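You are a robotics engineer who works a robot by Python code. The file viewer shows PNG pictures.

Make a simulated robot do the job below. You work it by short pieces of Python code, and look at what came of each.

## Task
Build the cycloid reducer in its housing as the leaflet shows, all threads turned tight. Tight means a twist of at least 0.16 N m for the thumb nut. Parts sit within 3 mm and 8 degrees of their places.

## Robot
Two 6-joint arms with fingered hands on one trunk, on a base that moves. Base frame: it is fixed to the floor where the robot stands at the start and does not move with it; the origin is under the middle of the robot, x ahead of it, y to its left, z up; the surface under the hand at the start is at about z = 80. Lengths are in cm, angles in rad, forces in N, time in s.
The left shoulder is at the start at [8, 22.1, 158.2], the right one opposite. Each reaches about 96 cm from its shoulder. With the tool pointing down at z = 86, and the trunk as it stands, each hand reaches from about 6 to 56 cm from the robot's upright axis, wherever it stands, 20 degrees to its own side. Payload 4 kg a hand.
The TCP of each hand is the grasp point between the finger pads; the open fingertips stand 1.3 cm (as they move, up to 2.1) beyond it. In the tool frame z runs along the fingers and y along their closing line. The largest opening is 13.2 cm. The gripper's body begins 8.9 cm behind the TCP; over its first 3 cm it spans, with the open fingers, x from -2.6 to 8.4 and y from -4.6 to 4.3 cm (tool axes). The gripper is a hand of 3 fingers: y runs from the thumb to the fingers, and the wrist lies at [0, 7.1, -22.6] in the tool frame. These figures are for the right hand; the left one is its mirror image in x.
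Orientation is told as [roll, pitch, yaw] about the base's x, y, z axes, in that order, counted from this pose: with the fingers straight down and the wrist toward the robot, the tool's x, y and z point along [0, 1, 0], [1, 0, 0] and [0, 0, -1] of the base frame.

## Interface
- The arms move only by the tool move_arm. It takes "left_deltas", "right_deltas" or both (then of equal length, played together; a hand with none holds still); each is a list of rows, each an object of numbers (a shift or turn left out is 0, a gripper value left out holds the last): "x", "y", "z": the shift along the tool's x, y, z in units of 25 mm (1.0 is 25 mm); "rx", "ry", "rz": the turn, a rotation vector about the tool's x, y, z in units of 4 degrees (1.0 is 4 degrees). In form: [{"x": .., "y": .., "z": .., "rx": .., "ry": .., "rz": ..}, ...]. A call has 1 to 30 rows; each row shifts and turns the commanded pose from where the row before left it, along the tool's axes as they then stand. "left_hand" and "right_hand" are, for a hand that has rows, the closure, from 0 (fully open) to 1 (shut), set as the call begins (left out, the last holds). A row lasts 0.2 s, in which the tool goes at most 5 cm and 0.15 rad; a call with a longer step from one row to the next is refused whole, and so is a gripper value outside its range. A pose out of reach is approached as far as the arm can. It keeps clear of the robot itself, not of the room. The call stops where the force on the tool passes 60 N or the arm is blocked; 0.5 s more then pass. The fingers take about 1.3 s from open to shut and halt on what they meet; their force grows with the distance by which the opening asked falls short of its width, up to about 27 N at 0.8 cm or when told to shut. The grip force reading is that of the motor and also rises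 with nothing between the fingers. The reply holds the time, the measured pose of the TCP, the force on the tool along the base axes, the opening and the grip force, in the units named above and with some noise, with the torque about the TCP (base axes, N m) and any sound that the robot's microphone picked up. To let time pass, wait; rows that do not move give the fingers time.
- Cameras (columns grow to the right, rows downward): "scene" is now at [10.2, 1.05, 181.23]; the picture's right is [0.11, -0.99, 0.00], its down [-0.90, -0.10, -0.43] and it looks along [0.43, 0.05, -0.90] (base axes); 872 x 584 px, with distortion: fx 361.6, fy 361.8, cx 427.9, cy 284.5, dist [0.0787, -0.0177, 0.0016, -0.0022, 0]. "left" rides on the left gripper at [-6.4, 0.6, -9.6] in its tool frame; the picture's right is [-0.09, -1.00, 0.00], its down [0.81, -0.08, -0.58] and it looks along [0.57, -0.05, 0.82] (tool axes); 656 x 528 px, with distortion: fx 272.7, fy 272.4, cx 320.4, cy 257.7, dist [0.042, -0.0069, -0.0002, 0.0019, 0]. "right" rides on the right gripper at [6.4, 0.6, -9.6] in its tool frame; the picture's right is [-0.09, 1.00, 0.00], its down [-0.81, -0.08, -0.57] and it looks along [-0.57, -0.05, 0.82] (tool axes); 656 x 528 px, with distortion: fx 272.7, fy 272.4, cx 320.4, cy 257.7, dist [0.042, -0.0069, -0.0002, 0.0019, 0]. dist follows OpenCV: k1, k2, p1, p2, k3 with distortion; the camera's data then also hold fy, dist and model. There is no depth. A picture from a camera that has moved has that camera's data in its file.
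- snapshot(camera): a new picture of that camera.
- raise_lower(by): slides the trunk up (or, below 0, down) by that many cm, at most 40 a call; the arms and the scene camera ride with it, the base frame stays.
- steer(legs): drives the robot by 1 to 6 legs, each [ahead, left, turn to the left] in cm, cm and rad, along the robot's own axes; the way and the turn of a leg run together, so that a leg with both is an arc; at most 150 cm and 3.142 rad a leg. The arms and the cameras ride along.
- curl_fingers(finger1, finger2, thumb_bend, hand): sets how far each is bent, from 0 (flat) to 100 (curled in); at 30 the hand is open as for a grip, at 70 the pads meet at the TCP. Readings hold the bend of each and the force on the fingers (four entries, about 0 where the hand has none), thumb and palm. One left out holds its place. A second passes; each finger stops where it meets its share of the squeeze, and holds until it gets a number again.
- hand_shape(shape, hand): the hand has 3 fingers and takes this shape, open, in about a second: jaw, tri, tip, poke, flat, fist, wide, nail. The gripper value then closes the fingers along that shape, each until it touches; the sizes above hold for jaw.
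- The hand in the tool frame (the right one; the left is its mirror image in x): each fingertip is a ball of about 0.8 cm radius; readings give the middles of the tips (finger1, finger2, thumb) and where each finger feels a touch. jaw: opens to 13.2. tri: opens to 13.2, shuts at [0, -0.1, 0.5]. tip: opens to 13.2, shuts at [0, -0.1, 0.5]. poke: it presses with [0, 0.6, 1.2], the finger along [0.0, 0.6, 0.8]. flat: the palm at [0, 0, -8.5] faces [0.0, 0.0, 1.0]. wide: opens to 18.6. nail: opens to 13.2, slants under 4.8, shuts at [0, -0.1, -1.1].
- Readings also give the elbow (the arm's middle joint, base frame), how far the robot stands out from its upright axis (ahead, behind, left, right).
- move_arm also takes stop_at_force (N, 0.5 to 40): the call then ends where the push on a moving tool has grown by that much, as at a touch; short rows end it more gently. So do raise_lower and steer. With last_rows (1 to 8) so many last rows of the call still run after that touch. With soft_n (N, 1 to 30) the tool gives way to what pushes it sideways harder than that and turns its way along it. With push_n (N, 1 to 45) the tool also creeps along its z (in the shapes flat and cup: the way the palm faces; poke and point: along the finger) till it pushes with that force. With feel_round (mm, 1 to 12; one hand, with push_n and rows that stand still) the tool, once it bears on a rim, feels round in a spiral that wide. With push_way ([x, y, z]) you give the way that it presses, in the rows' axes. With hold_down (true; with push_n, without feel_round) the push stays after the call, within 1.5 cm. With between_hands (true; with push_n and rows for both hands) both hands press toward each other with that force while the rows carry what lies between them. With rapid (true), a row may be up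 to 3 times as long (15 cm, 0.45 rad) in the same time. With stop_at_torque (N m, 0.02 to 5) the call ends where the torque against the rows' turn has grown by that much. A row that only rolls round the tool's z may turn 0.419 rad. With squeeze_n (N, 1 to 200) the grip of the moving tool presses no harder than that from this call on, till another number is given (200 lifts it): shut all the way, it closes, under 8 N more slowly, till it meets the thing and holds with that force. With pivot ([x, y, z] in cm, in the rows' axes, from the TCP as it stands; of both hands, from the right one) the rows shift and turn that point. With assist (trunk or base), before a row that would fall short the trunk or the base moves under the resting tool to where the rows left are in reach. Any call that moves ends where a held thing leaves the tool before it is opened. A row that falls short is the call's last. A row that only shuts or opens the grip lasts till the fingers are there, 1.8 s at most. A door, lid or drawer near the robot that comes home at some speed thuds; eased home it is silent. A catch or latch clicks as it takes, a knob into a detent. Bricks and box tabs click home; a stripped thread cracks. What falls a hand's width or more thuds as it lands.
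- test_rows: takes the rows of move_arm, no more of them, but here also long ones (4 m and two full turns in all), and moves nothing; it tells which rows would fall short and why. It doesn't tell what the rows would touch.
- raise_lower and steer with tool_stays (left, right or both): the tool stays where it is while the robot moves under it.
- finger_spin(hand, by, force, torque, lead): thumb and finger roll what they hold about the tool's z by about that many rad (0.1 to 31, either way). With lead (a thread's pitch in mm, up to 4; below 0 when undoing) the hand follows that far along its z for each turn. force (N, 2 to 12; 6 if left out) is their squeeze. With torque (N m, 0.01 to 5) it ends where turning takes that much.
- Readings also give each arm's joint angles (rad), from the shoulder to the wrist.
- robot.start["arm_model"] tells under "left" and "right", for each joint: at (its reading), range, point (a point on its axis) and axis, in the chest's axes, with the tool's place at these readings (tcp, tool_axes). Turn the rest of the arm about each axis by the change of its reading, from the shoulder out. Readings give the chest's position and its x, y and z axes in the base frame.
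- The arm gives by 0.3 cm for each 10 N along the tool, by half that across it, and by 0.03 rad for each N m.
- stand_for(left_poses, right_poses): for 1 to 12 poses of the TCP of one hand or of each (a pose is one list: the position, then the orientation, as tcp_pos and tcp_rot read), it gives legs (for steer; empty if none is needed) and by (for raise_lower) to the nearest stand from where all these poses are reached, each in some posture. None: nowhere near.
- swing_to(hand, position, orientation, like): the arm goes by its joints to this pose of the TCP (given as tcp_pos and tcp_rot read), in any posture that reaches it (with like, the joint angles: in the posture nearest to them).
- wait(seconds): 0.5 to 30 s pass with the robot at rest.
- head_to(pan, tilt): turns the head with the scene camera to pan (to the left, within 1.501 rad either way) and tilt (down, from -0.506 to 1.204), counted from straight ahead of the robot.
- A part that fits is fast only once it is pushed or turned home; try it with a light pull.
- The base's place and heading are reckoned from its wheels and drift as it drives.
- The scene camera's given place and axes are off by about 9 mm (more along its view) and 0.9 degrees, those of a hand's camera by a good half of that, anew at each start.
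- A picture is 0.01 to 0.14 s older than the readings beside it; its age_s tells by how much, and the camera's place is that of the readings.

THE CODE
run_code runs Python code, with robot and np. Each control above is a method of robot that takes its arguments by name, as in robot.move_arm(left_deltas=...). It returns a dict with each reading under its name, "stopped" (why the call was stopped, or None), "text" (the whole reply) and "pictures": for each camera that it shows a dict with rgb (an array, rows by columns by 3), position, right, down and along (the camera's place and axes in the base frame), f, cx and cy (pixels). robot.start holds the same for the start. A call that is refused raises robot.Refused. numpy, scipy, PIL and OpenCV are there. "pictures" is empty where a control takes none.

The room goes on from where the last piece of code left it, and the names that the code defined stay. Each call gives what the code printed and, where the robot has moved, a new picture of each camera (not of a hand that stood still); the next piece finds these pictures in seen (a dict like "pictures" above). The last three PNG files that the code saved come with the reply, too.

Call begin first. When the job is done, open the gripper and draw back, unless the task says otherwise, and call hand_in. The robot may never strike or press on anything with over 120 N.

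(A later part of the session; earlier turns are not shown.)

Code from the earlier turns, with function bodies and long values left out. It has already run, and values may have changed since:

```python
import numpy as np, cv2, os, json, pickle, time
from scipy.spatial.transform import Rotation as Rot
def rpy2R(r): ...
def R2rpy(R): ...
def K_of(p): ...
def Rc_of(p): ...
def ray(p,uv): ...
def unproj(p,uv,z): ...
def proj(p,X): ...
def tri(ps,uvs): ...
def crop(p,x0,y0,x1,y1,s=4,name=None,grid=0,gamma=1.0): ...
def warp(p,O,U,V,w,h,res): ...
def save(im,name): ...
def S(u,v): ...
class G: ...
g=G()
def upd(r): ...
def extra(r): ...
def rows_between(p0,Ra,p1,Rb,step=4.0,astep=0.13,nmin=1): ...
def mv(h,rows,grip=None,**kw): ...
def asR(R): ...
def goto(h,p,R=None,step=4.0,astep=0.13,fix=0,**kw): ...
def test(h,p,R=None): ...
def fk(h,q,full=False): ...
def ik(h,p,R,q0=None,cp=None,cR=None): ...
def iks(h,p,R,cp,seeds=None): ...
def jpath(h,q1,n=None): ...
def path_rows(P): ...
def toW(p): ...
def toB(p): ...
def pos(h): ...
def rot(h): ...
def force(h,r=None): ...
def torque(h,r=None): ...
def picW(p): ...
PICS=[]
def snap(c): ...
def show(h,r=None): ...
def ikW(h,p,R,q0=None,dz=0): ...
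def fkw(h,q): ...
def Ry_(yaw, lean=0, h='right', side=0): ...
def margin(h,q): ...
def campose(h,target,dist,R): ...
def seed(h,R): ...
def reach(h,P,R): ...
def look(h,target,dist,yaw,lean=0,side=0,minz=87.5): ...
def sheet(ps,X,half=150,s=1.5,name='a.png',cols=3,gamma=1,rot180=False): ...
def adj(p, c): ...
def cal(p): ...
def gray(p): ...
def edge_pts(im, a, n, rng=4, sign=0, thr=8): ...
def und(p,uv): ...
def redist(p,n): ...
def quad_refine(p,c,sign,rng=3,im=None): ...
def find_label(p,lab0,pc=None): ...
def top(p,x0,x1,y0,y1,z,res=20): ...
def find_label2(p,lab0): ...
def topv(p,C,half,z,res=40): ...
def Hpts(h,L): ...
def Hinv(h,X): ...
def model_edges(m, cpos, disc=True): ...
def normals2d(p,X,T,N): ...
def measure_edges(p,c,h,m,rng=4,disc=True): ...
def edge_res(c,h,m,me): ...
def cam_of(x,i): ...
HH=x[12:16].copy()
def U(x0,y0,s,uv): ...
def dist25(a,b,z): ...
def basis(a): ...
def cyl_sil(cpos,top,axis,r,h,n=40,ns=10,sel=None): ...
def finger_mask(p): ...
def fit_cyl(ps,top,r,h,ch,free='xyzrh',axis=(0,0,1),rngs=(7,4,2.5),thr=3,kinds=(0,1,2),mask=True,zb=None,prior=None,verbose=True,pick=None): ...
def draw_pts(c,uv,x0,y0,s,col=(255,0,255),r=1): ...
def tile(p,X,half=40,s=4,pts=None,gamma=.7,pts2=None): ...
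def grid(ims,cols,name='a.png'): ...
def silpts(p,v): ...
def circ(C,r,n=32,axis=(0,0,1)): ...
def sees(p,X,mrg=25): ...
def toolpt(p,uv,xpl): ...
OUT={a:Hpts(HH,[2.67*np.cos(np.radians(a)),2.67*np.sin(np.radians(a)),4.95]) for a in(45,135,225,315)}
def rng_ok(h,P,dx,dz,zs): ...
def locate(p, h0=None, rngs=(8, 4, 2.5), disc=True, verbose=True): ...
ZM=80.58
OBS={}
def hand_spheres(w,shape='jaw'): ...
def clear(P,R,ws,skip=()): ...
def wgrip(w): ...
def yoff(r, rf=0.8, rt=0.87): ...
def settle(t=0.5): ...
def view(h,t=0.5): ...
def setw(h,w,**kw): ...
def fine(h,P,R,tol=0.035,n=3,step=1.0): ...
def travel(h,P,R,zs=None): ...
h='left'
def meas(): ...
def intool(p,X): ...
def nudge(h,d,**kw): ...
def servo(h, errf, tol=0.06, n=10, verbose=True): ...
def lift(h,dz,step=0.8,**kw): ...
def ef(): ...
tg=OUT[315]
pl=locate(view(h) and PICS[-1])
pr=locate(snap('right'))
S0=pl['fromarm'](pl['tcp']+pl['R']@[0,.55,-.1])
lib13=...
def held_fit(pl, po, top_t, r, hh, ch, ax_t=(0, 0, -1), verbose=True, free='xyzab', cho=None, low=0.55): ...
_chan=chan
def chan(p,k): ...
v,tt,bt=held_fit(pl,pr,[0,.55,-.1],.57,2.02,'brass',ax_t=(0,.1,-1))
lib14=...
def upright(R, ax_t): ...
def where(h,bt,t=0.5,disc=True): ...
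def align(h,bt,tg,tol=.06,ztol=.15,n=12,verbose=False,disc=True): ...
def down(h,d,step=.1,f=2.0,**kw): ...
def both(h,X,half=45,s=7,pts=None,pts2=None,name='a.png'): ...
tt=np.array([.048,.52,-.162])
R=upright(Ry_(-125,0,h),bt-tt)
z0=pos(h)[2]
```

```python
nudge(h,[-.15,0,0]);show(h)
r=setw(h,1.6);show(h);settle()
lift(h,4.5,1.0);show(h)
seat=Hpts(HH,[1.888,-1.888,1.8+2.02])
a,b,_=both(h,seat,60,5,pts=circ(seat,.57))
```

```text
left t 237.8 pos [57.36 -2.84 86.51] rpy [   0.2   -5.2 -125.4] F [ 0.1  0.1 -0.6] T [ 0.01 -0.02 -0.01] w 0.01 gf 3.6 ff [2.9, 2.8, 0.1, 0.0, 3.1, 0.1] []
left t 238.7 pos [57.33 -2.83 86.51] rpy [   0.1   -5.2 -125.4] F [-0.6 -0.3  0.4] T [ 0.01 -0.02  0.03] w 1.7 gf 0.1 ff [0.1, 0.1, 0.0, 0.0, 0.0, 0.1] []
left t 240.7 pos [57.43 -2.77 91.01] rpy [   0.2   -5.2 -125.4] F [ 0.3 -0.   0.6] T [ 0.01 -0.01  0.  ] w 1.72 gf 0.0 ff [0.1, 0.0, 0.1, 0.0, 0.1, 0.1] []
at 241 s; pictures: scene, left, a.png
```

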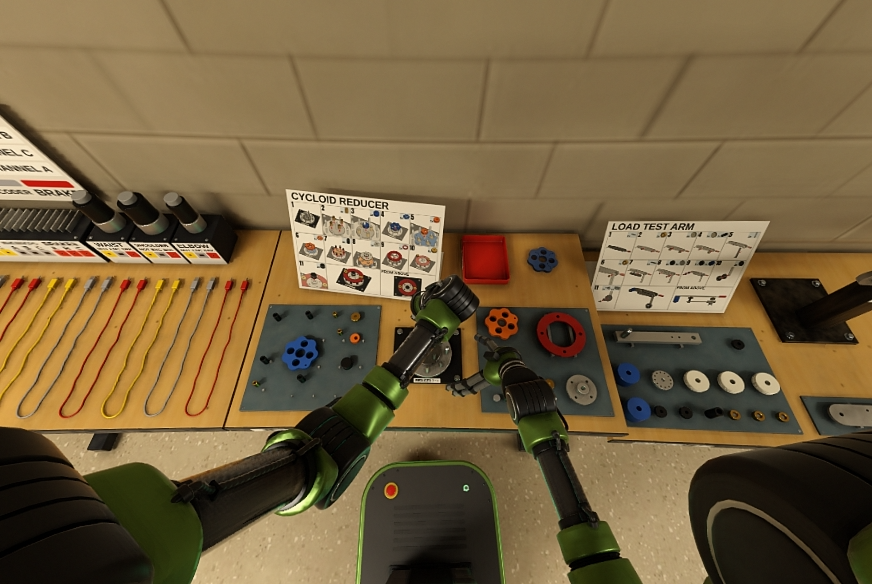

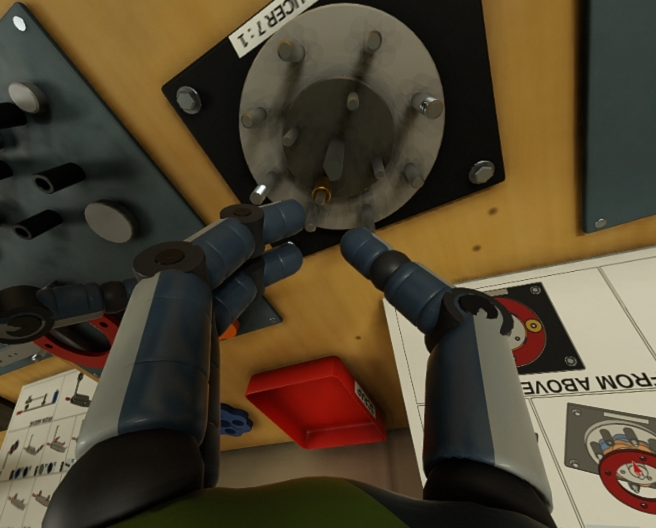

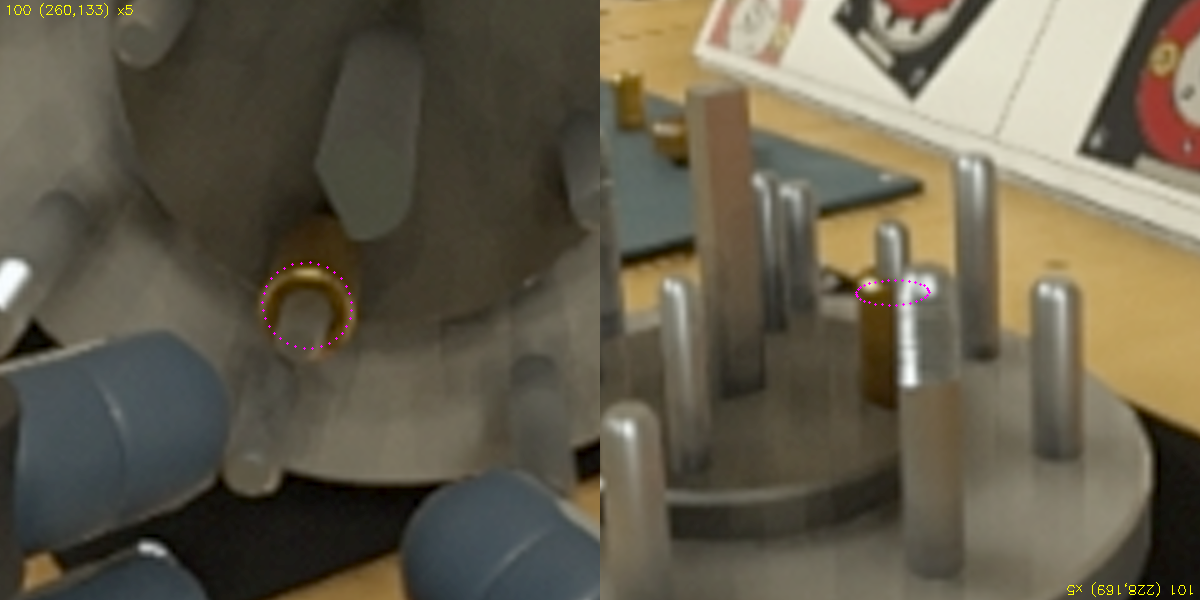

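```python
lib15=r'''
KIND={'s':dict(r=.57,h=2.02,ch='brass',yo=.48,gz=-.12,w=2.8,sq=4),'r':dict(r=.73,h=2.82,ch='black',yo=.38,gz=-.3,w=3.0,sq=4)}
def pick_cyl(h,key,yaw,X=None,zb=None,zs=90.5,hover=3.2,tol=.08):
    K=KIND[key[0]];zb=ZM if zb is None else zb
    X=np.array([*(OBS[key][:2] if X is None else X[:2]),zb+K['h']]);R=Ry_(yaw,0,h)
    P=lambda:X+[0,0,K['gz']]-R[:,1]*K['yo']
    print('clear',clear(P(),R,[.3,1.5,K['w']],[key]))
    setw(h,K['w']);travel(h,P()+[0,0,hover],R,max(zs,pos(h)[2]))
    p=view(h);v=fit_cyl([p],X,K['r'],K['h'],K['ch'],'xy');g.ims=[tile(p,X,40,4,silpts(p,v))]
    P_,T_,N_,Kd,near=cyl_sil(p['position'],v[:3],[0,0,1],K['r'],K['h']);uv,n=normals2d(p,P_,T_,N_);e,ok,st=edge_pts(chan(p,K['ch']),uv,n,2,-1,3)
    good=(ok&(np.linalg.norm(e-uv,axis=1)<1.2)).mean()
    if np.linalg.norm(v[:2]-X[:2])>.5 or good<.6:
        grid(g.ims,1);raise Exception('part not where expected %s %.2f'%(v[:3],good))
    X=v[:3].copy();goto(h,P(),R,step=.8)
    def ef():
        p=view(h);v=fit_cyl([p],X,K['r'],K['h'],K['ch'],'xy',verbose=False,rngs=(5,3,2));g.pv=(p,v);return intool(p,v[:3])[:2]-[0,K['yo']]
    e=servo(h,ef,tol,12,False);p,v=g.pv;g.ims.append(tile(p,X,40,4,silpts(p,v)));g.tt=intool(p,v[:3]);print('centred',g.tt)
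    r=mv(h,[{}],1.0,squeeze_n=K['sq']);show(h);print(r[h+'_fingertips'],r.get(h+'_touch'))
    lift(h,3.2,.8);p=view(h);show(h);g.ims.append(tile(p,p['tcp']+p['R']@[0,.4,.4],40,4))
    OBS.pop(key,None);grid(g.ims,3)
def hover_fit(h,kind,tg,yaw,zs=91.5,gap=.9,cho=None,obs=True):
    K=KIND[kind];o='right' if h=='left' else 'left';R=Ry_(yaw,0,h)
    tt=np.array([0,K['yo'],g.tt[2]]);bt=tt+[0,0,K['h']]
    travel(h,tg+[0,0,gap]-R@bt,R,zs);settle()
    a=locate(snap(h),rngs=(5,3,2));b=locate(snap(o),rngs=(5,3,2)) if obs else None
    v,tt,bt=held_fit(a,b,tt,K['r'],K['h'],K['ch'],cho=cho)
    g.ims=[tile(a,v[:3],35,6,silpts(a,v),pts2=[tg])]+([tile(b,v[:3]-[0,0,K['h']*.7],35,6,silpts(b,v),pts2=[tg])[::-1,::-1]] if obs else [])
    grid(g.ims,2);g.tt,g.bt=tt,bt
    return tt,bt
def insert(h,tg,yaw,depth,f=2.5,tol=.07,gap=.3,step=.1):
    tt,bt=g.tt,g.bt;R=upright(Ry_(yaw,0,h),bt-tt)
    goto(h,tg+[0,0,gap+.15]-R@bt,R,step=.5);align(h,bt,tg+[0,0,gap],tol)
    for k in range(4):
        z=where(h,bt,.5)[2] if k else g.last['fromarm'](g.last['tcp']+g.last['R']@bt)[2]
        d=z-(tg[2]-depth)
        if d<.2: break
        r=down(h,d,step,f);F=force(h)
        B=where(h,bt);print('at',B-tg,'F',F,force(h))
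        if not r.get('stopped') or tg[2]-B[2]>depth-.25: break
        if tg[2]-B[2]<.35 and force(h)[2]>1.2: print('on the rim?');break
        e=g.last['R'].T@(tg-B);nudge(h,[e[0],e[1],0])
    B=where(h,bt);e=g.last['R'].T@(tg-B);print('depth %.2f'%(tg[2]-B[2]),'side',e[:2],'F',force(h))
    a,b,ims=both(h,tg,35,6,pts2=[tg],name=None);g.ims+=ims;grid(g.ims,4)
    return tg[2]-B[2]
def release(h,w,seat=None,r=.57,up=4.5):
    setw(h,w);settle();lift(h,up,1.0);show(h)
    if seat is not None:
        a,b,ims=both(h,seat,35,6,pts=circ(seat,r),name=None);g.ims+=ims;grid(g.ims,3 if len(g.ims)==6 else 2)
'''
open('lib15.py','w').write(lib15); exec(lib15)
OBS.pop('s3');OBS['sl315']=(*OUT[315][:2],84.8,.57)
pick_cyl('left','s2',-120)
```

```text
clear (1.26, 'n1')
top [67.896 24.822 82.6  ] r 0.570 h 2.02 zb 80.58 tilt [0. 0.] [(60, 0.24)]
servo ended at [-0.158  0.028]
centred [-0.158  0.508 -0.12 ]
left t 259.5 pos [68.29 25.23 82.48] rpy [  -0.1    0.1 -120. ] F [-0.7 -0.8  0.1] T [ 0.01 -0.01 -0.04] w 0.22 gf 4.1 ff [3.2, 0.2, 0.0, 0.0, 3.2, 0.1] []
[[-1.19, 0.85, 0.63], [1.13, 0.59, 0.54], [0.0, -1.14, 0.39]] [[-0.54, 0.54, 0.57], None, [0.03, -0.39, 0.34]]
left t 261.3 pos [68.31 25.2  85.66] rpy [  -0.1    0.1 -120. ] F [-0.3  0.3 -0.3] T [ 0.02 -0.04 -0.03] w 0.25 gf 3.8 ff [3.4, 0.5, 0.0, 0.0, 3.3, 0.0] []
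at 261 s; pictures: scene, left, a.png
```

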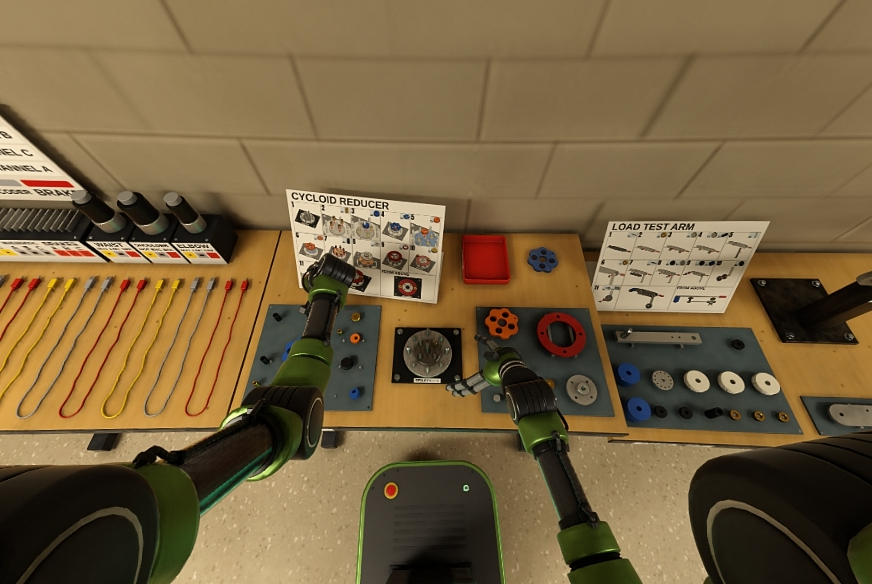

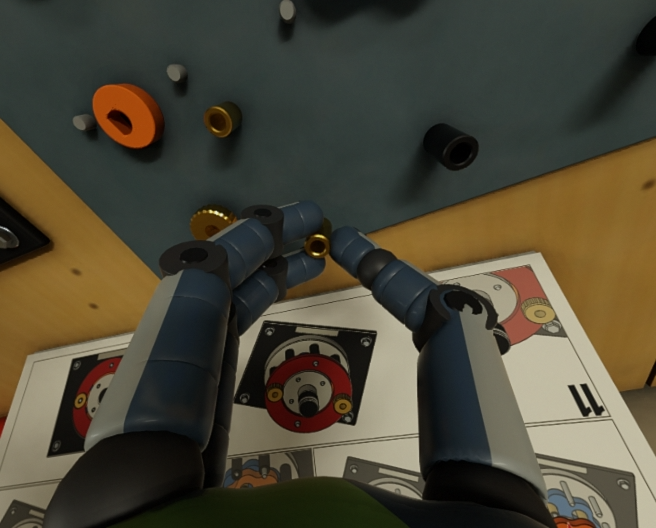

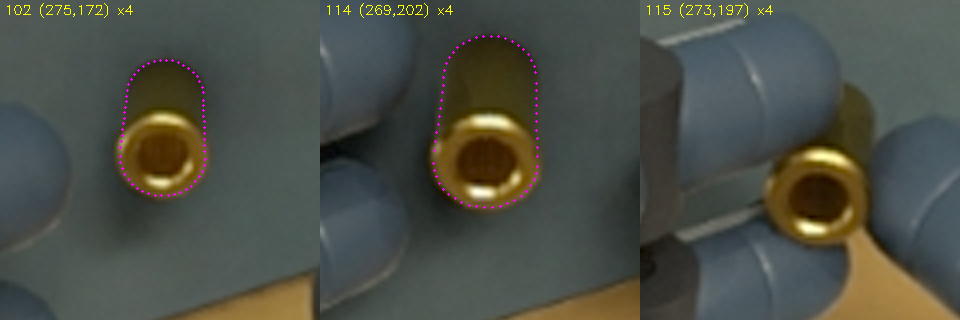

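```python
lib16=r'''
def servo(h,errf,tol=0.06,n=20,verbose=True):
    # each landing scatters, so aim at the mean of all that was seen and draw again till it is good
    c=np.zeros(3);E=[];dz=.045
    for i in range(n):
        e=np.array(errf());e3=np.r_[e,0][:3]
        if verbose: print('   err',e)
        if np.all(np.abs(e)<=np.array(tol)*(1 if i<10 else 1.3)): g.tries=i+1;return e
        if i==n-1: break
        if np.abs(e3).max()>0.45: E=[]
        E.append(e3+c if len(e)==3 else np.r_[e+c[:2],0]);t=np.mean(E[-8:],0)
        if np.linalg.norm(t-c)<.09:
            t[2]+=dz if t[2]>=c[2] else -dz
            if np.linalg.norm(t-c)<.08: t[2]=c[2]+(.08 if t[2]>c[2] else -.08)
        nudge(h,t-c);c=t
    print('servo ended at',e);g.tries=n;raise Exception('servo did not settle')
def grip_cyl(h,key,X,tolx=.06,toly=.09):
    K=KIND[key[0]]
    def ef():
        p=view(h);v=fit_cyl([p],X,K['r'],K['h'],K['ch'],'xy',verbose=False,rngs=(5,3,2));g.pv=(p,v);return intool(p,v[:3])[:2]-[0,K['yo']]
    e=servo(h,ef,np.array([tolx,toly]),25,False);p,v=g.pv;g.ims.append(tile(p,X,40,4,silpts(p,v)));g.tt=intool(p,v[:3]);print('centred',g.tt,g.tries)
    r=mv(h,[{}],1.0,squeeze_n=K['sq']);r=settle();show(h);print(r[h+'_fingertips'],r.get(h+'_touch'))
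    ff=r[h+'_finger forces'];return min(ff[0],ff[1])>.8
def pick_cyl(h,key,yaw,X=None,zb=None,zs=90.5,hover=3.2,go=True):
    K=KIND[key[0]];zb=ZM if zb is None else zb
    X=np.array([*(OBS[key][:2] if X is None else X[:2]),zb+K['h']]);R=Ry_(yaw,0,h);g.ims=[]
    P=lambda:X+[0,0,K['gz']]-R[:,1]*K['yo']
    if go:
        print('clear',clear(P(),R,[.3,1.5,K['w']],[key]))
        setw(h,K['w']);travel(h,P()+[0,0,hover],R,max(zs,pos(h)[2]))
        p=view(h);v=fit_cyl([p],X,K['r'],K['h'],K['ch'],'xy');g.ims=[tile(p,X,40,4,silpts(p,v))]
        P_,T_,N_,Kd,near=cyl_sil(p['position'],v[:3],[0,0,1],K['r'],K['h']);uv,n=normals2d(p,P_,T_,N_);e,ok,st=edge_pts(chan(p,K['ch']),uv,n,2,-1,3)
        good=(ok&(np.linalg.norm(e-uv,axis=1)<1.2)).mean()
        if np.linalg.norm(v[:2]-X[:2])>.5 or good<.6:
            grid(g.ims,1);raise Exception('part not where expected %s %.2f'%(v[:3],good))
        X=v[:3].copy();goto(h,P(),R,step=.8)
    for k in range(3):
        if grip_cyl(h,key,X): break
        print('one finger is loose; again');setw(h,K['w'])
    else: grid(g.ims,len(g.ims));raise Exception('no good grip')
    lift(h,3.2,.8);p=view(h);show(h);g.ims.append(tile(p,p['tcp']+p['R']@[0,.4,.4],40,4))
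    OBS.pop(key,None);grid(g.ims,len(g.ims))
'''
open('lib16.py','w').write(lib16); exec(lib16)
down(h,2.6,.5,None);r=down(h,.7,.1,1.5);show(h)
setw(h,2.8);p=view(h)
X=p['tcp']+p['R']@[-.1,.3,0];X[2]=82.6
v=fit_cyl([p],X,.57,2.02,'brass','xy');grid([tile(p,X,50,6,silpts(p,v))],1,'b.png')
if abs(intool(p,v[:3])[0])<.5: pick_cyl(h,'s2',-120,X=v[:3],go=False)
```

```text
STOPPED: stopped in row 7 (left hand): the force on the tool changed by as much as was asked; the commanded pose now lies on the row's line, as far along as the tool got
left t 265.3 pos [68.36 25.36 82.51] rpy [  -0.1    0.1 -120. ] F [ 0.6 -0.4  0.2] T [-0.03  0.    0.03] w 0.24 gf 3.5 ff [3.9, 0.6, 0.1, 0.0, 3.7, 0.0] ["stopped in row 7 (left hand): the force on the tool changed by as much as was asked; the commanded pose now lies on the row's line, as far along as the tool got"]
top [68.386 25.184 82.6  ] r 0.570 h 2.02 zb 80.58 tilt [0. 0.] [(60, 0.27)]
centred [ 0.036  0.482 -0.011] 2
left t 271.0 pos [68.53 25.48 82.59] rpy [  -0.1    0.1 -120. ] F [-0.2 -0.1  0.2] T [-0.03  0.03 -0.01] w 0.15 gf 3.1 ff [2.7, 0.8, 0.0, 0.1, 2.8, 0.1] []
[[-1.14, 1.18, 0.46], [1.23, 0.53, 0.37], [0.0, -0.8, 0.45]] [[-0.54, 0.88, 0.46], [0.44, 0.58, 0.41], [-0.13, 0.01, 0.46]]
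one finger is loose; again
centred [ 0.011  0.546 -0.251] 6
left t 280.5 pos [68.88 25.55 82.35] rpy [  -0.1    0.1 -120. ] F [-0.2  0.4  0.8] T [-0.02 -0.01 -0.03] w 0.07 gf 3.6 ff [2.9, 0.8, 0.0, 0.0, 3.2, 0.0] []
[[-1.22, 1.14, 0.52], [1.23, 0.5, 0.5], [-0.03, -0.85, 0.4]] [[-0.72, 0.8, 0.38], [0.48, 0.53, 0.55], [-0.09, -0.02, 0.48]]
one finger is loose; again
centred [ 0.058  0.531 -0.041] 7
left t 290.2 pos [68.86 25.51 82.55] rpy [  -0.1    0.1 -120. ] F [ 0.1 -0.2 -0.3] T [ 0.02  0.02 -0.04] w 0.28 gf 3.0 ff [2.0, 0.8, 0.0, 0.0, 2.4, 0.0] []
[[-1.16, 1.17, 0.42], [1.24, 0.66, 0.4], [-0.01, -0.83, 0.27]] [[-0.53, 0.8, 0.49], [0.48, 0.6, 0.42], [-0.1, -0.09, 0.48]]
one finger is loose; again
Traceback (most recent call last):
  File "code47", line 50, in <module>
    if abs(intool(p,v[:3])[0])<.5: pick_cyl(h,'s2',-120,X=v[:3],go=False)
                                   ~~~~~~~~^^^^^^^^^^^^^^^^^^^^^^^^^^^^^^
Exception: no good grip
at 292 s; pictures: scene, left, b.png, a.png
```

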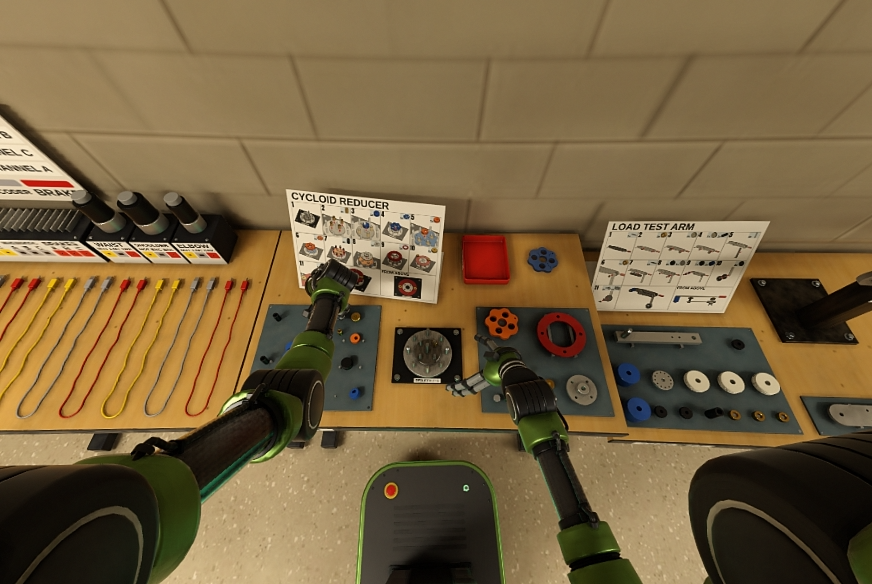

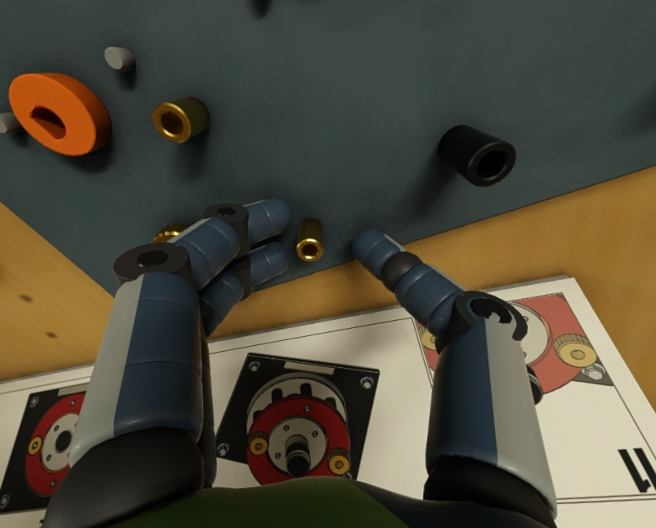

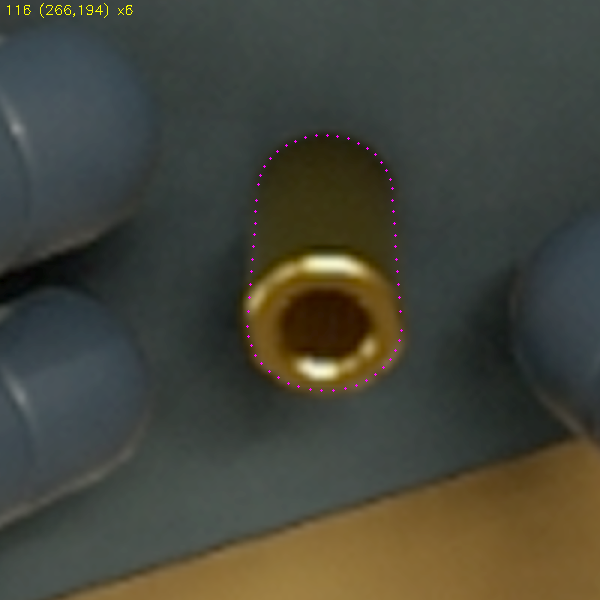

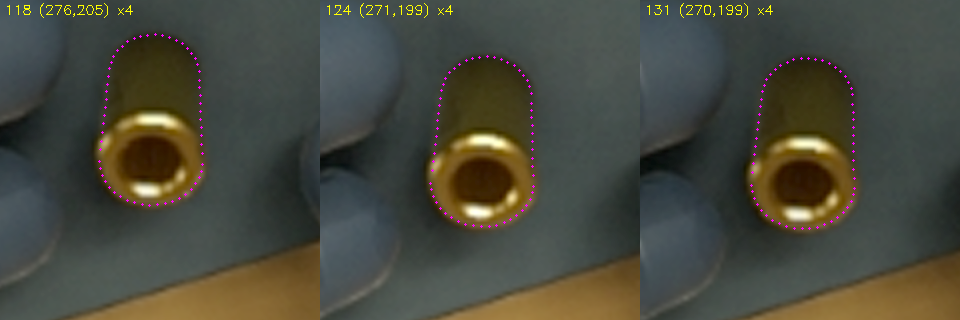

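```python
lib17=r'''
XO={'left':.1,'right':0.}
KIND['s']['yo']=.42;KIND['s']['sq']=5
def grip_cyl(h,key,X,tolx=.06,toly=.09):
    K=KIND[key[0]];X=X.copy()
    def ef():
        p=view(h);v=fit_cyl([p],X,K['r'],K['h'],K['ch'],'xy',verbose=False,rngs=(6,3,2));X[:]=v[:3];g.pv=(p,v);t=intool(p,v[:3]);return t-[XO[h],K['yo'],K['gz']]
    e=servo(h,ef,np.array([tolx,toly,.15]),25,False);p,v=g.pv;g.ims.append(tile(p,X,40,4,silpts(p,v)));g.tt=intool(p,v[:3]);print('centred',g.tt,g.tries,'px',proj(p,v[:3]))
    r=mv(h,[{}],1.0,squeeze_n=K['sq']);r=settle();show(h);print(r[h+'_fingertips'],r.get(h+'_touch'))
    ff=r[h+'_finger forces'];return min(ff[0],ff[1])>.6
'''
open('lib17.py','w').write(lib17); exec(lib17)
p=view(h);v=fit_cyl([p],g.pv[1][:3],.57,2.02,'brass','xy');v2=fit_cyl([p],v[:3],.57,2.02,'brass','xyz')
pick_cyl(h,'s2',-120,X=v[:3],go=False)
```

```text
top [68.864 24.865 82.6  ] r 0.570 h 2.02 zb 80.58 tilt [0. 0.] [(60, 0.39)]
top [68.763 24.923 82.785] r 0.570 h 2.02 zb 80.76 tilt [0. 0.] [(60, 0.22)]
centred [ 0.098  0.415 -0.311] 16 px [311.946 248.092]
left t 310.3 pos [69.05 25.29 82.28] rpy [  -0.1    0.1 -120. ] F [-0.   0.4  0.4] T [ 0.02  0.01 -0.01] w 0.12 gf 3.6 ff [1.8, 3.0, 0.1, 0.0, 3.3, 0.0] []
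[[-1.21, 0.49, 0.47], [1.2, 1.09, 0.51], [-0.08, -0.76, 0.33]] [[-0.53, 0.45, 0.46], [0.63, 0.85, 0.54], [0.13, -0.19, 0.35]]
left t 312.0 pos [68.99 25.25 85.69] rpy [  -0.1    0.1 -120. ] F [-0.2 -0.6 -0.5] T [-0.03  0.03  0.01] w 0.0 gf 3.8 ff [1.7, 3.2, 0.0, 0.1, 3.3, 0.0] []
at 312 s; pictures: scene, left, a.png
```

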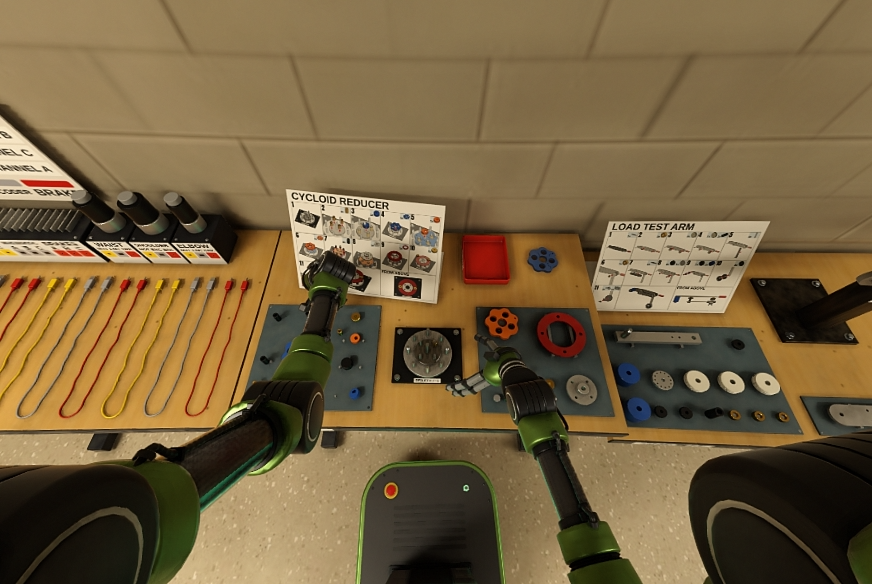

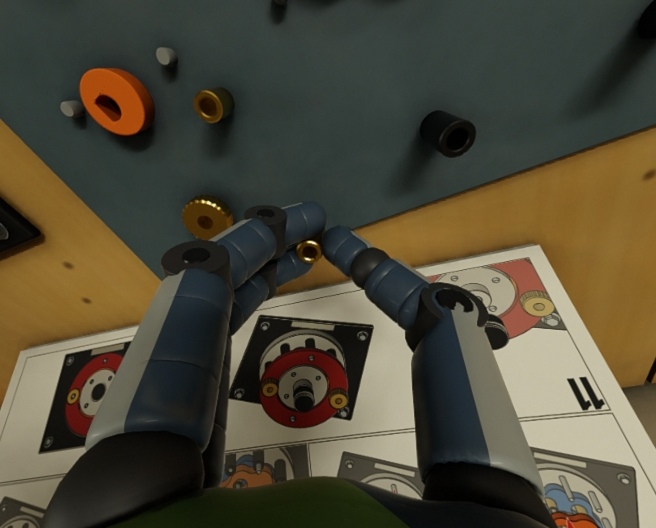

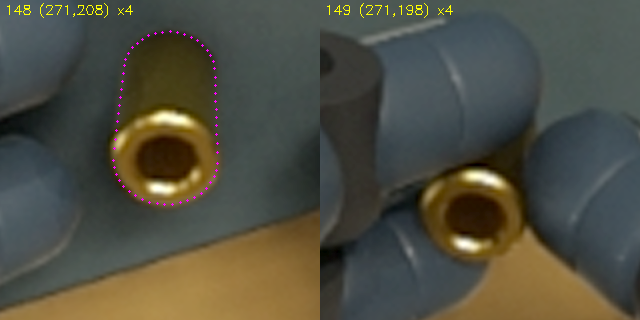

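```python
XO['left']=.05
tg=OUT[135];tt,bt=hover_fit(h,'s',tg,-150)
```

```text
view 150 left n 121 rms 0.27 shift at pins [ 0.014 -0.082  0.061] turn [-0.069  0.407 -0.039]
view 151 right n 60 rms 0.27 shift at pins [-0.002 -0.028  0.   ] turn [-0.303  0.61  -0.188]
top [53.601  0.293 88.888] r 0.570 h 2.02 zb 86.87 tilt [-4.808  0.431] [(26, 0.18), (22, 0.37)]
  tool: top [ 0.219  0.651 -0.491] bottom [0.311 0.529 1.524] tilt [ 2.609 -3.446]
at 317 s; pictures: scene, left, a.png
```

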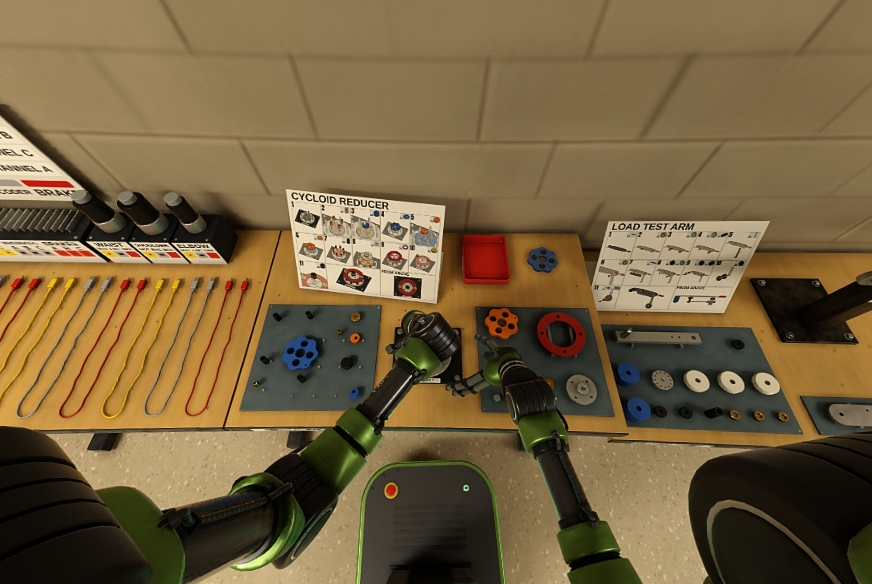

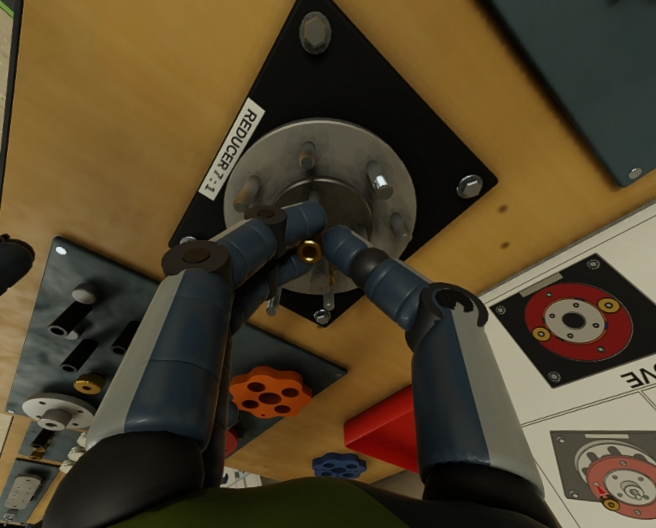

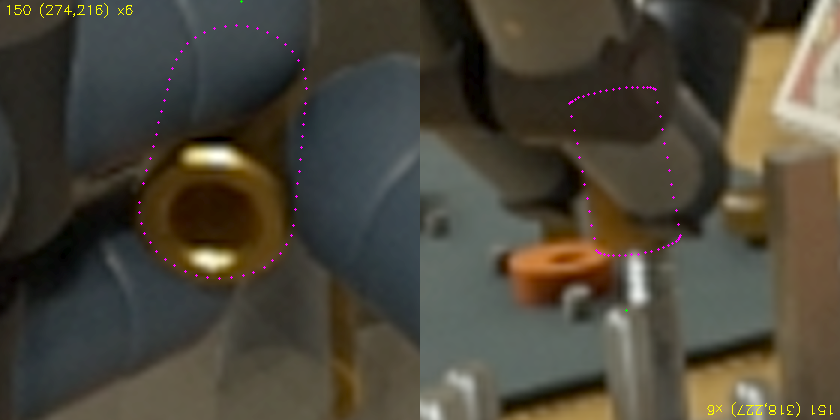

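```python
lib18=r'''
FL=np.diag([1.,-1,-1])
def to_toolcam(c,own):
    # camera c told in the (flipped) tool frame of the hand whose located picture is own
    o=own['fromarm'](own['tcp']);Rt=np.array([own['fromarm'](own['tcp']+own['R'][:,i])-o for i in range(3)]).T@FL
    q={k:v for k,v in c.items() if k not in('tips','fm')};q['position']=(c['position']-o)@Rt
    for k in('right','down','along'): q[k]=np.array(c[k])@Rt
    return q
def measure_held(h,kind,yaws,P,cho=None,low=.5,r=None,hh=None,ch=None,tt0=None,free='xyzab'):
    K=KIND.get(kind,{});r=r or K['r'];hh=hh or K['h'];ch=ch or K['ch'];o='right' if h=='left' else 'left';ps=[];own=[]
    for y in yaws:
        travel(h,P,Ry_(y,0,h));settle()
        a=locate(snap(h),rngs=(5,3,2),verbose=False);b=locate(snap(o),rngs=(5,3,2),verbose=False)
        ps.append(to_toolcam(b,a));own.append(to_toolcam(a,a))
    g.mh=(own[-1],ps)
    return fit_held(r,hh,ch,g.tt if tt0 is None else tt0,cho,low,free)
def fit_held(r,hh,ch,tt0,cho=None,low=.5,free='xyzab',ax=(0,0,1)):
    a,ps=g.mh;S0=FL@tt0
    a['ch_x']=chan(a,ch)
    for b in ps: b['ch_x']=chan(b,cho or ('dark' if ch=='brass' else ch))
    def pick(p,P,N,Kd):
        depth=S0[2]-P[:,2]
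        if p is a: return (Kd==0)|((N[:,1]>0.75)&(depth>0.9))
        return P[:,2]<min(-1.3,S0[2]-hh+low)
    pr={'x':.2,'y':.3,'z':.2,'a':.06,'b':.06,'r':.05,'h':.1}
    v=fit_cyl([a]+ps,S0,r,hh,'x',free,axis=ax,rngs=(4,3,2),mask=False,pick=pick,prior=[pr[c] for c in free])
    d=np.array([v[5],v[6],1]);d/=np.linalg.norm(d);g.tt=FL@v[:3];g.bt=FL@(v[:3]-d*v[4])
    print('  tool: top',g.tt,'bottom',g.bt,'tilt',np.degrees((g.bt-g.tt)[:2]/hh))
    g.ims=[tile(a,v[:3],28,7,silpts(a,v))]+[tile(b,v[:3]-[0,0,hh*.7],28,7,silpts(b,v))[::-1,::-1] for b in ps]
    grid(g.ims,len(g.ims));return g.tt,g.bt
'''
open('lib18.py','w').write(lib18); exec(lib18)
measure_held(h,'s',(-120,-155,-190),[53,-1,93.5])
```

```text
top [ 0.377 -0.586  0.474] r 0.570 h 2.02 zb -1.55 tilt [-1.129 -2.341] [(22, 0.49), (17, 1.75), (21, 0.72), (22, 0.47)]
  tool: top [ 0.377  0.586 -0.474] bottom [0.417 0.503 1.544] tilt [ 1.128 -2.339]
at 324 s; pictures: scene, left, a.png
```

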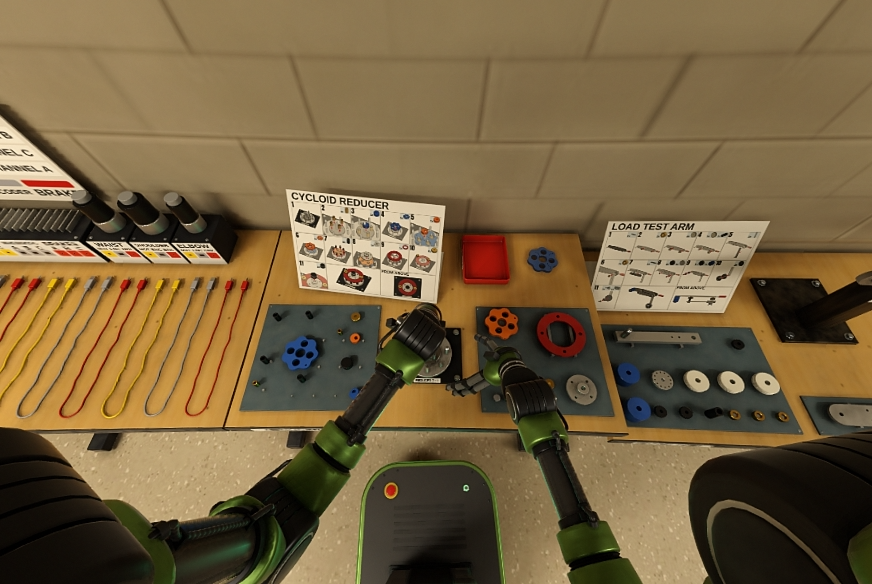

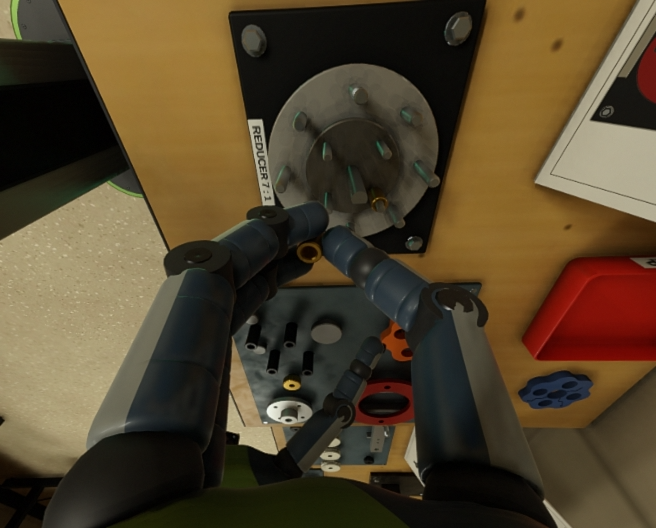

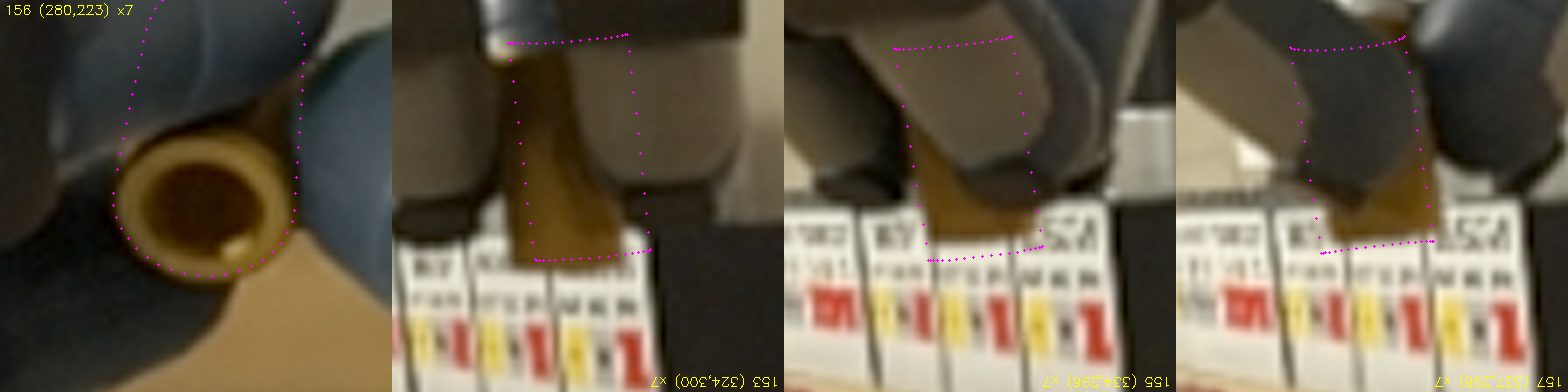

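```python
for p in PICS[6:30]+PICS[50:64]+PICS[78:84]+PICS[148:]:
    if p['cam']=='scene':continue
    Rr=p['R'].T@Rc_of(p)
    print(p['id'],p['cam'],p['R'].T@(p['position']-p['tcp']),Rr[:,2],Rr[:,0])
```

```text
6 left [-6.413  0.704 -9.652] [ 0.571 -0.055  0.819] [-0.094 -0.996 -0.001]
7 left [-6.246  0.847 -9.683] [ 0.572 -0.055  0.818] [-0.095 -0.995 -0.001]
8 left [-6.459  0.694 -9.604] [ 0.573 -0.052  0.818] [-0.092 -0.996  0.001]
9 left [-6.245  0.616 -9.639] [ 0.575 -0.051  0.817] [-0.091 -0.996  0.001]
10 left [-6.252  0.558 -9.649] [ 0.571 -0.053  0.819] [-0.094 -0.996  0.001]
11 left [-6.315  0.75  -9.619] [ 0.572 -0.053  0.818] [-0.093 -0.996  0.   ]
12 left [-6.316  0.642 -9.584] [ 0.571 -0.055  0.819] [-0.092 -0.996 -0.003]
13 left [-6.309  0.573 -9.749] [ 0.571 -0.055  0.819] [-0.093 -0.996 -0.002]
14 left [-6.501  0.574 -9.652] [ 0.574 -0.051  0.817] [-0.092 -0.996  0.002]
15 left [-6.397  0.578 -9.579] [ 0.573 -0.053  0.818] [-0.096 -0.995  0.002]
16 left [-6.324  0.652 -9.669] [ 0.573 -0.054  0.818] [-0.095 -0.995  0.001]
17 left [-6.316  0.493 -9.52 ] [ 0.572 -0.052  0.818] [-0.093 -0.996  0.001]
18 left [-6.267  0.525 -9.581] [ 0.573 -0.054  0.818] [-0.092 -0.996 -0.001]
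19 left [-6.425  0.652 -9.717] [ 0.573 -0.055  0.817] [-0.094 -0.996 -0.002]
20 right [ 6.016  0.434 -9.709] [-0.57  -0.054  0.82 ] [-0.092  0.996  0.001]
21 right [ 6.251  0.533 -9.549] [-0.575 -0.053  0.817] [-0.091  0.996  0.001]
22 right [ 6.025  0.54  -9.721] [-0.571 -0.05   0.819] [-0.091  0.996 -0.002]
23 right [ 6.347  0.376 -9.606] [-0.574 -0.055  0.817] [-0.092  0.996  0.002]
24 right [ 6.363  0.379 -9.637] [-0.572 -0.053  0.818] [-0.092  0.996 -0.   ]
25 right [ 6.469  0.486 -9.75 ] [-0.573 -0.055  0.818] [-0.094  0.996  0.001]
26 right [ 6.282  0.462 -9.728] [-0.574 -0.054  0.817] [-0.094  0.996  0.   ]
27 right [ 6.166  0.429 -9.708] [-0.571 -0.053  0.819] [-0.094  0.996 -0.001]
28 right [ 6.266  0.442 -9.753] [-0.573 -0.051  0.818] [-0.091  0.996 -0.002]
29 right [ 6.347  0.324 -9.873] [-0.574 -0.052  0.818] [-0.093  0.996 -0.002]
50 left [-6.275  0.732 -9.62 ] [ 0.571 -0.053  0.819] [-0.093 -0.996 -0.   ]
51 left [-6.328  0.598 -9.616] [ 0.573 -0.054  0.818] [-0.094 -0.996  0.001]
52 left [-6.336  0.711 -9.575] [ 0.574 -0.052  0.817] [-0.092 -0.996  0.001]
53 left [-6.553  0.373 -9.509] [ 0.572 -0.052  0.819] [-0.091 -0.996 -0.   ]
54 right [ 6.179  0.447 -9.857] [-0.571 -0.054  0.819] [-0.091  0.996  0.002]
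55 right [ 6.364  0.346 -9.791] [-0.573 -0.054  0.818] [-0.091  0.996  0.002]
56 right [ 6.487  0.367 -9.789] [-0.575 -0.054  0.817] [-0.093  0.996  0.   ]
57 right [ 6.37   0.402 -9.638] [-0.572 -0.054  0.818] [-0.094  0.996  0.   ]
58 left [-6.416  0.778 -9.725] [ 0.571 -0.054  0.819] [-0.091 -0.996 -0.002]
59 left [-6.332  0.676 -9.602] [ 0.571 -0.055  0.819] [-0.093 -0.996 -0.002]
60 left [-6.332  0.676 -9.602] [ 0.572 -0.055  0.819] [-0.093 -0.996 -0.002]
61 left [-6.332  0.676 -9.602] [ 0.572 -0.055  0.819] [-0.093 -0.996 -0.002]
62 left [-6.44   0.678 -9.691] [ 0.572 -0.055  0.818] [-0.094 -0.996 -0.001]
63 left [-6.44   0.678 -9.681] [ 0.572 -0.055  0.818] [-0.093 -0.996 -0.001]
78 left [-6.414  0.506 -9.539] [ 0.574 -0.053  0.817] [-0.091 -0.996 -0.001]
79 left [-6.405  0.502 -9.549] [ 0.574 -0.053  0.817] [-0.091 -0.996 -0.001]
80 left [-6.43   0.729 -9.589] [ 0.573 -0.053  0.818] [-0.092 -0.996 -0.   ]
81 left [-6.376  0.771 -9.662] [ 0.572 -0.053  0.818] [-0.093 -0.996  0.001]
82 left [-6.473  0.6   -9.528] [ 0.573 -0.056  0.818] [-0.093 -0.996 -0.003]
83 right [ 6.334  0.287 -9.732] [-0.571 -0.055  0.819] [-0.093  0.996  0.002]
148 left [-6.309  0.644 -9.628] [ 0.573 -0.055  0.818] [-0.092 -0.996 -0.002]
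149 left [-6.377  0.57  -9.588] [ 0.574 -0.054  0.817] [-0.093 -0.996 -0.   ]
150 left [-6.31   0.771 -9.712] [ 0.574 -0.053  0.817] [-0.093 -0.996  0.   ]
151 right [ 6.256  0.476 -9.64 ] [-0.572 -0.053  0.818] [-0.092  0.996  0.   ]
152 left [-6.419  0.465 -9.64 ] [ 0.573 -0.054  0.818] [-0.095 -0.996  0.001]
153 right [ 6.28   0.416 -9.739] [-0.572 -0.053  0.818] [-0.092  0.996  0.   ]
154 left [-6.302  0.664 -9.802] [ 0.573 -0.051  0.818] [-0.09  -0.996  0.   ]
155 right [ 6.286  0.423 -9.743] [-0.572 -0.053  0.818] [-0.092  0.996  0.   ]
156 left [-6.131  0.658 -9.687] [ 0.572 -0.053  0.819] [-0.09  -0.996 -0.001]
157 right [ 6.28   0.416 -9.739] [-0.572 -0.053  0.818] [-0.092  0.996  0.   ]
at 324 s; pictures: none, as the robot has not moved
```

```python
CT={}
for hh_ in('left','right'):
    L=[];seen_=set()
    for p in PICS:
        if p['cam']==hh_:
            k=tuple(np.round(p['position'],1))
            if k in seen_: continue
            seen_.add(k);L.append((p['R'].T@(p['position']-p['tcp']),p['R'].T@Rc_of(p)))
    t=np.mean([a for a,b in L],0);Rm=Rot.from_matrix([b for a,b in L]).mean().as_matrix();CT[hh_]=(t,Rm);print(hh_,len(L),t,np.std([a for a,b in L],0),Rm.T)
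Xs=np.array([61.3,41.22,82.6])
for p in PICS[59:80]:
    c=cal(p);v=fit_cyl([c],Xs,.57,2.02,'brass','xy',verbose=False,rngs=(6,3,2))
    t,Rm=CT['left'];Rt=Rc_of(p)@Rm.T;o=p['position']-Rt@t
    d=ray(c,proj(c,v[:3]))[0]@Rt;oc=(c['position']-o)@Rt;q=oc+d*(-.15-oc[2])/d[2]
    print(p['id'],'px',proj(c,v[:3]),'tool xy from px',q[:2],'tcp by cam',o,'tcp read',p['tcp'])
```

```text
left 82 [-6.371  0.64  -9.621] [0.091 0.089 0.088] [[-0.093 -0.996 -0.   ]
 [ 0.814 -0.076 -0.575]
 [ 0.573 -0.054  0.818]]
right 23 [ 6.278  0.441 -9.695] [0.121 0.08  0.095] [[-0.093  0.996  0.   ]
 [-0.814 -0.076 -0.575]
 [-0.573 -0.053  0.818]]
59 px [316.853 246.427] tool xy from px [0.034 0.205] tcp by cam [61.276 41.454 82.391] tcp read [61.256 41.476 82.42 ]
60 px [316.864 246.142] tool xy from px [0.019 0.206] tcp by cam [61.287 41.457 82.402] tcp read [61.265 41.479 82.43 ]
61 px [316.817 246.126] tool xy from px [0.018 0.208] tcp by cam [61.287 41.458 82.402] tcp read [61.265 41.479 82.43 ]
62 px [313.779 245.997] tool xy from px [0.023 0.343] tcp by cam [61.299 41.538 82.497] tcp read [61.377 41.557 82.43 ]
63 px [313.131 246.01 ] tool xy from px [0.027 0.371] tcp by cam [61.289 41.565 82.507] tcp read [61.368 41.585 82.45 ]
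64 px [316.599 246.432] tool xy from px [0.035 0.216] tcp by cam [61.309 41.395 82.575] tcp read [61.252 41.422 82.49 ]
65 px [315.743 242.021] tool xy from px [-0.192  0.273] tcp by cam [61.437 41.349 82.572] tcp read [61.532 41.533 82.39 ]
66 px [317.402 240.023] tool xy from px [-0.302  0.209] tcp by cam [61.585 41.389 82.624] tcp read [61.582 41.507 82.5  ]
67 px [316.793 242.193] tool xy from px [-0.188  0.226] tcp by cam [61.475 41.356 82.602] tcp read [61.435 41.408 82.6  ]
68 px [316.12  245.433] tool xy from px [-0.016  0.242] tcp by cam [61.311 41.576 82.464] tcp read [61.411 41.515 82.46 ]
69 px [316.082 245.352] tool xy from px [-0.02   0.244] tcp by cam [61.312 41.576 82.475] tcp read [61.411 41.515 82.46 ]
70 px [316.141 245.177] tool xy from px [-0.029  0.242] tcp by cam [61.312 41.576 82.475] tcp read [61.421 41.518 82.46 ]
71 px [312.992 247.228] tool xy from px [0.092 0.373] tcp by cam [61.247 41.627 82.462] tcp read [61.34  41.671 82.48 ]
72 px [314.902 247.196] tool xy from px [0.083 0.288] tcp by cam [61.227 41.371 82.667] tcp read [61.333 41.595 82.5  ]
73 px [316.51  247.512] tool xy from px [0.093 0.216] tcp by cam [61.105 41.439 82.483] tcp read [61.195 41.404 82.45 ]
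74 px [316.434 247.49 ] tool xy from px [0.092 0.219] tcp by cam [61.101 41.449 82.482] tcp read [61.192 41.414 82.45 ]
75 px [313.57  247.461] tool xy from px [0.102 0.346] tcp by cam [61.219 41.632 82.466] tcp read [61.341 41.703 82.48 ]
76 px [313.688 247.581] tool xy from px [0.108 0.34 ] tcp by cam [61.219 41.632 82.466] tcp read [61.341 41.703 82.47 ]
77 px [315.172 248.809] tool xy from px [0.168 0.269] tcp by cam [61.169 41.507 82.45 ] tcp read [61.157 41.455 82.46 ]
78 px [314.659 246.849] tool xy from px [0.065 0.3  ] tcp by cam [61.287 41.604 82.435] tcp read [61.309 41.472 82.51 ]
79 px [313.922 246.881] tool xy from px [0.07  0.333] tcp by cam [61.279 41.654 82.464] tcp read [61.294 41.52  82.53 ]
at 324 s; pictures: none, as the robot has not moved
```

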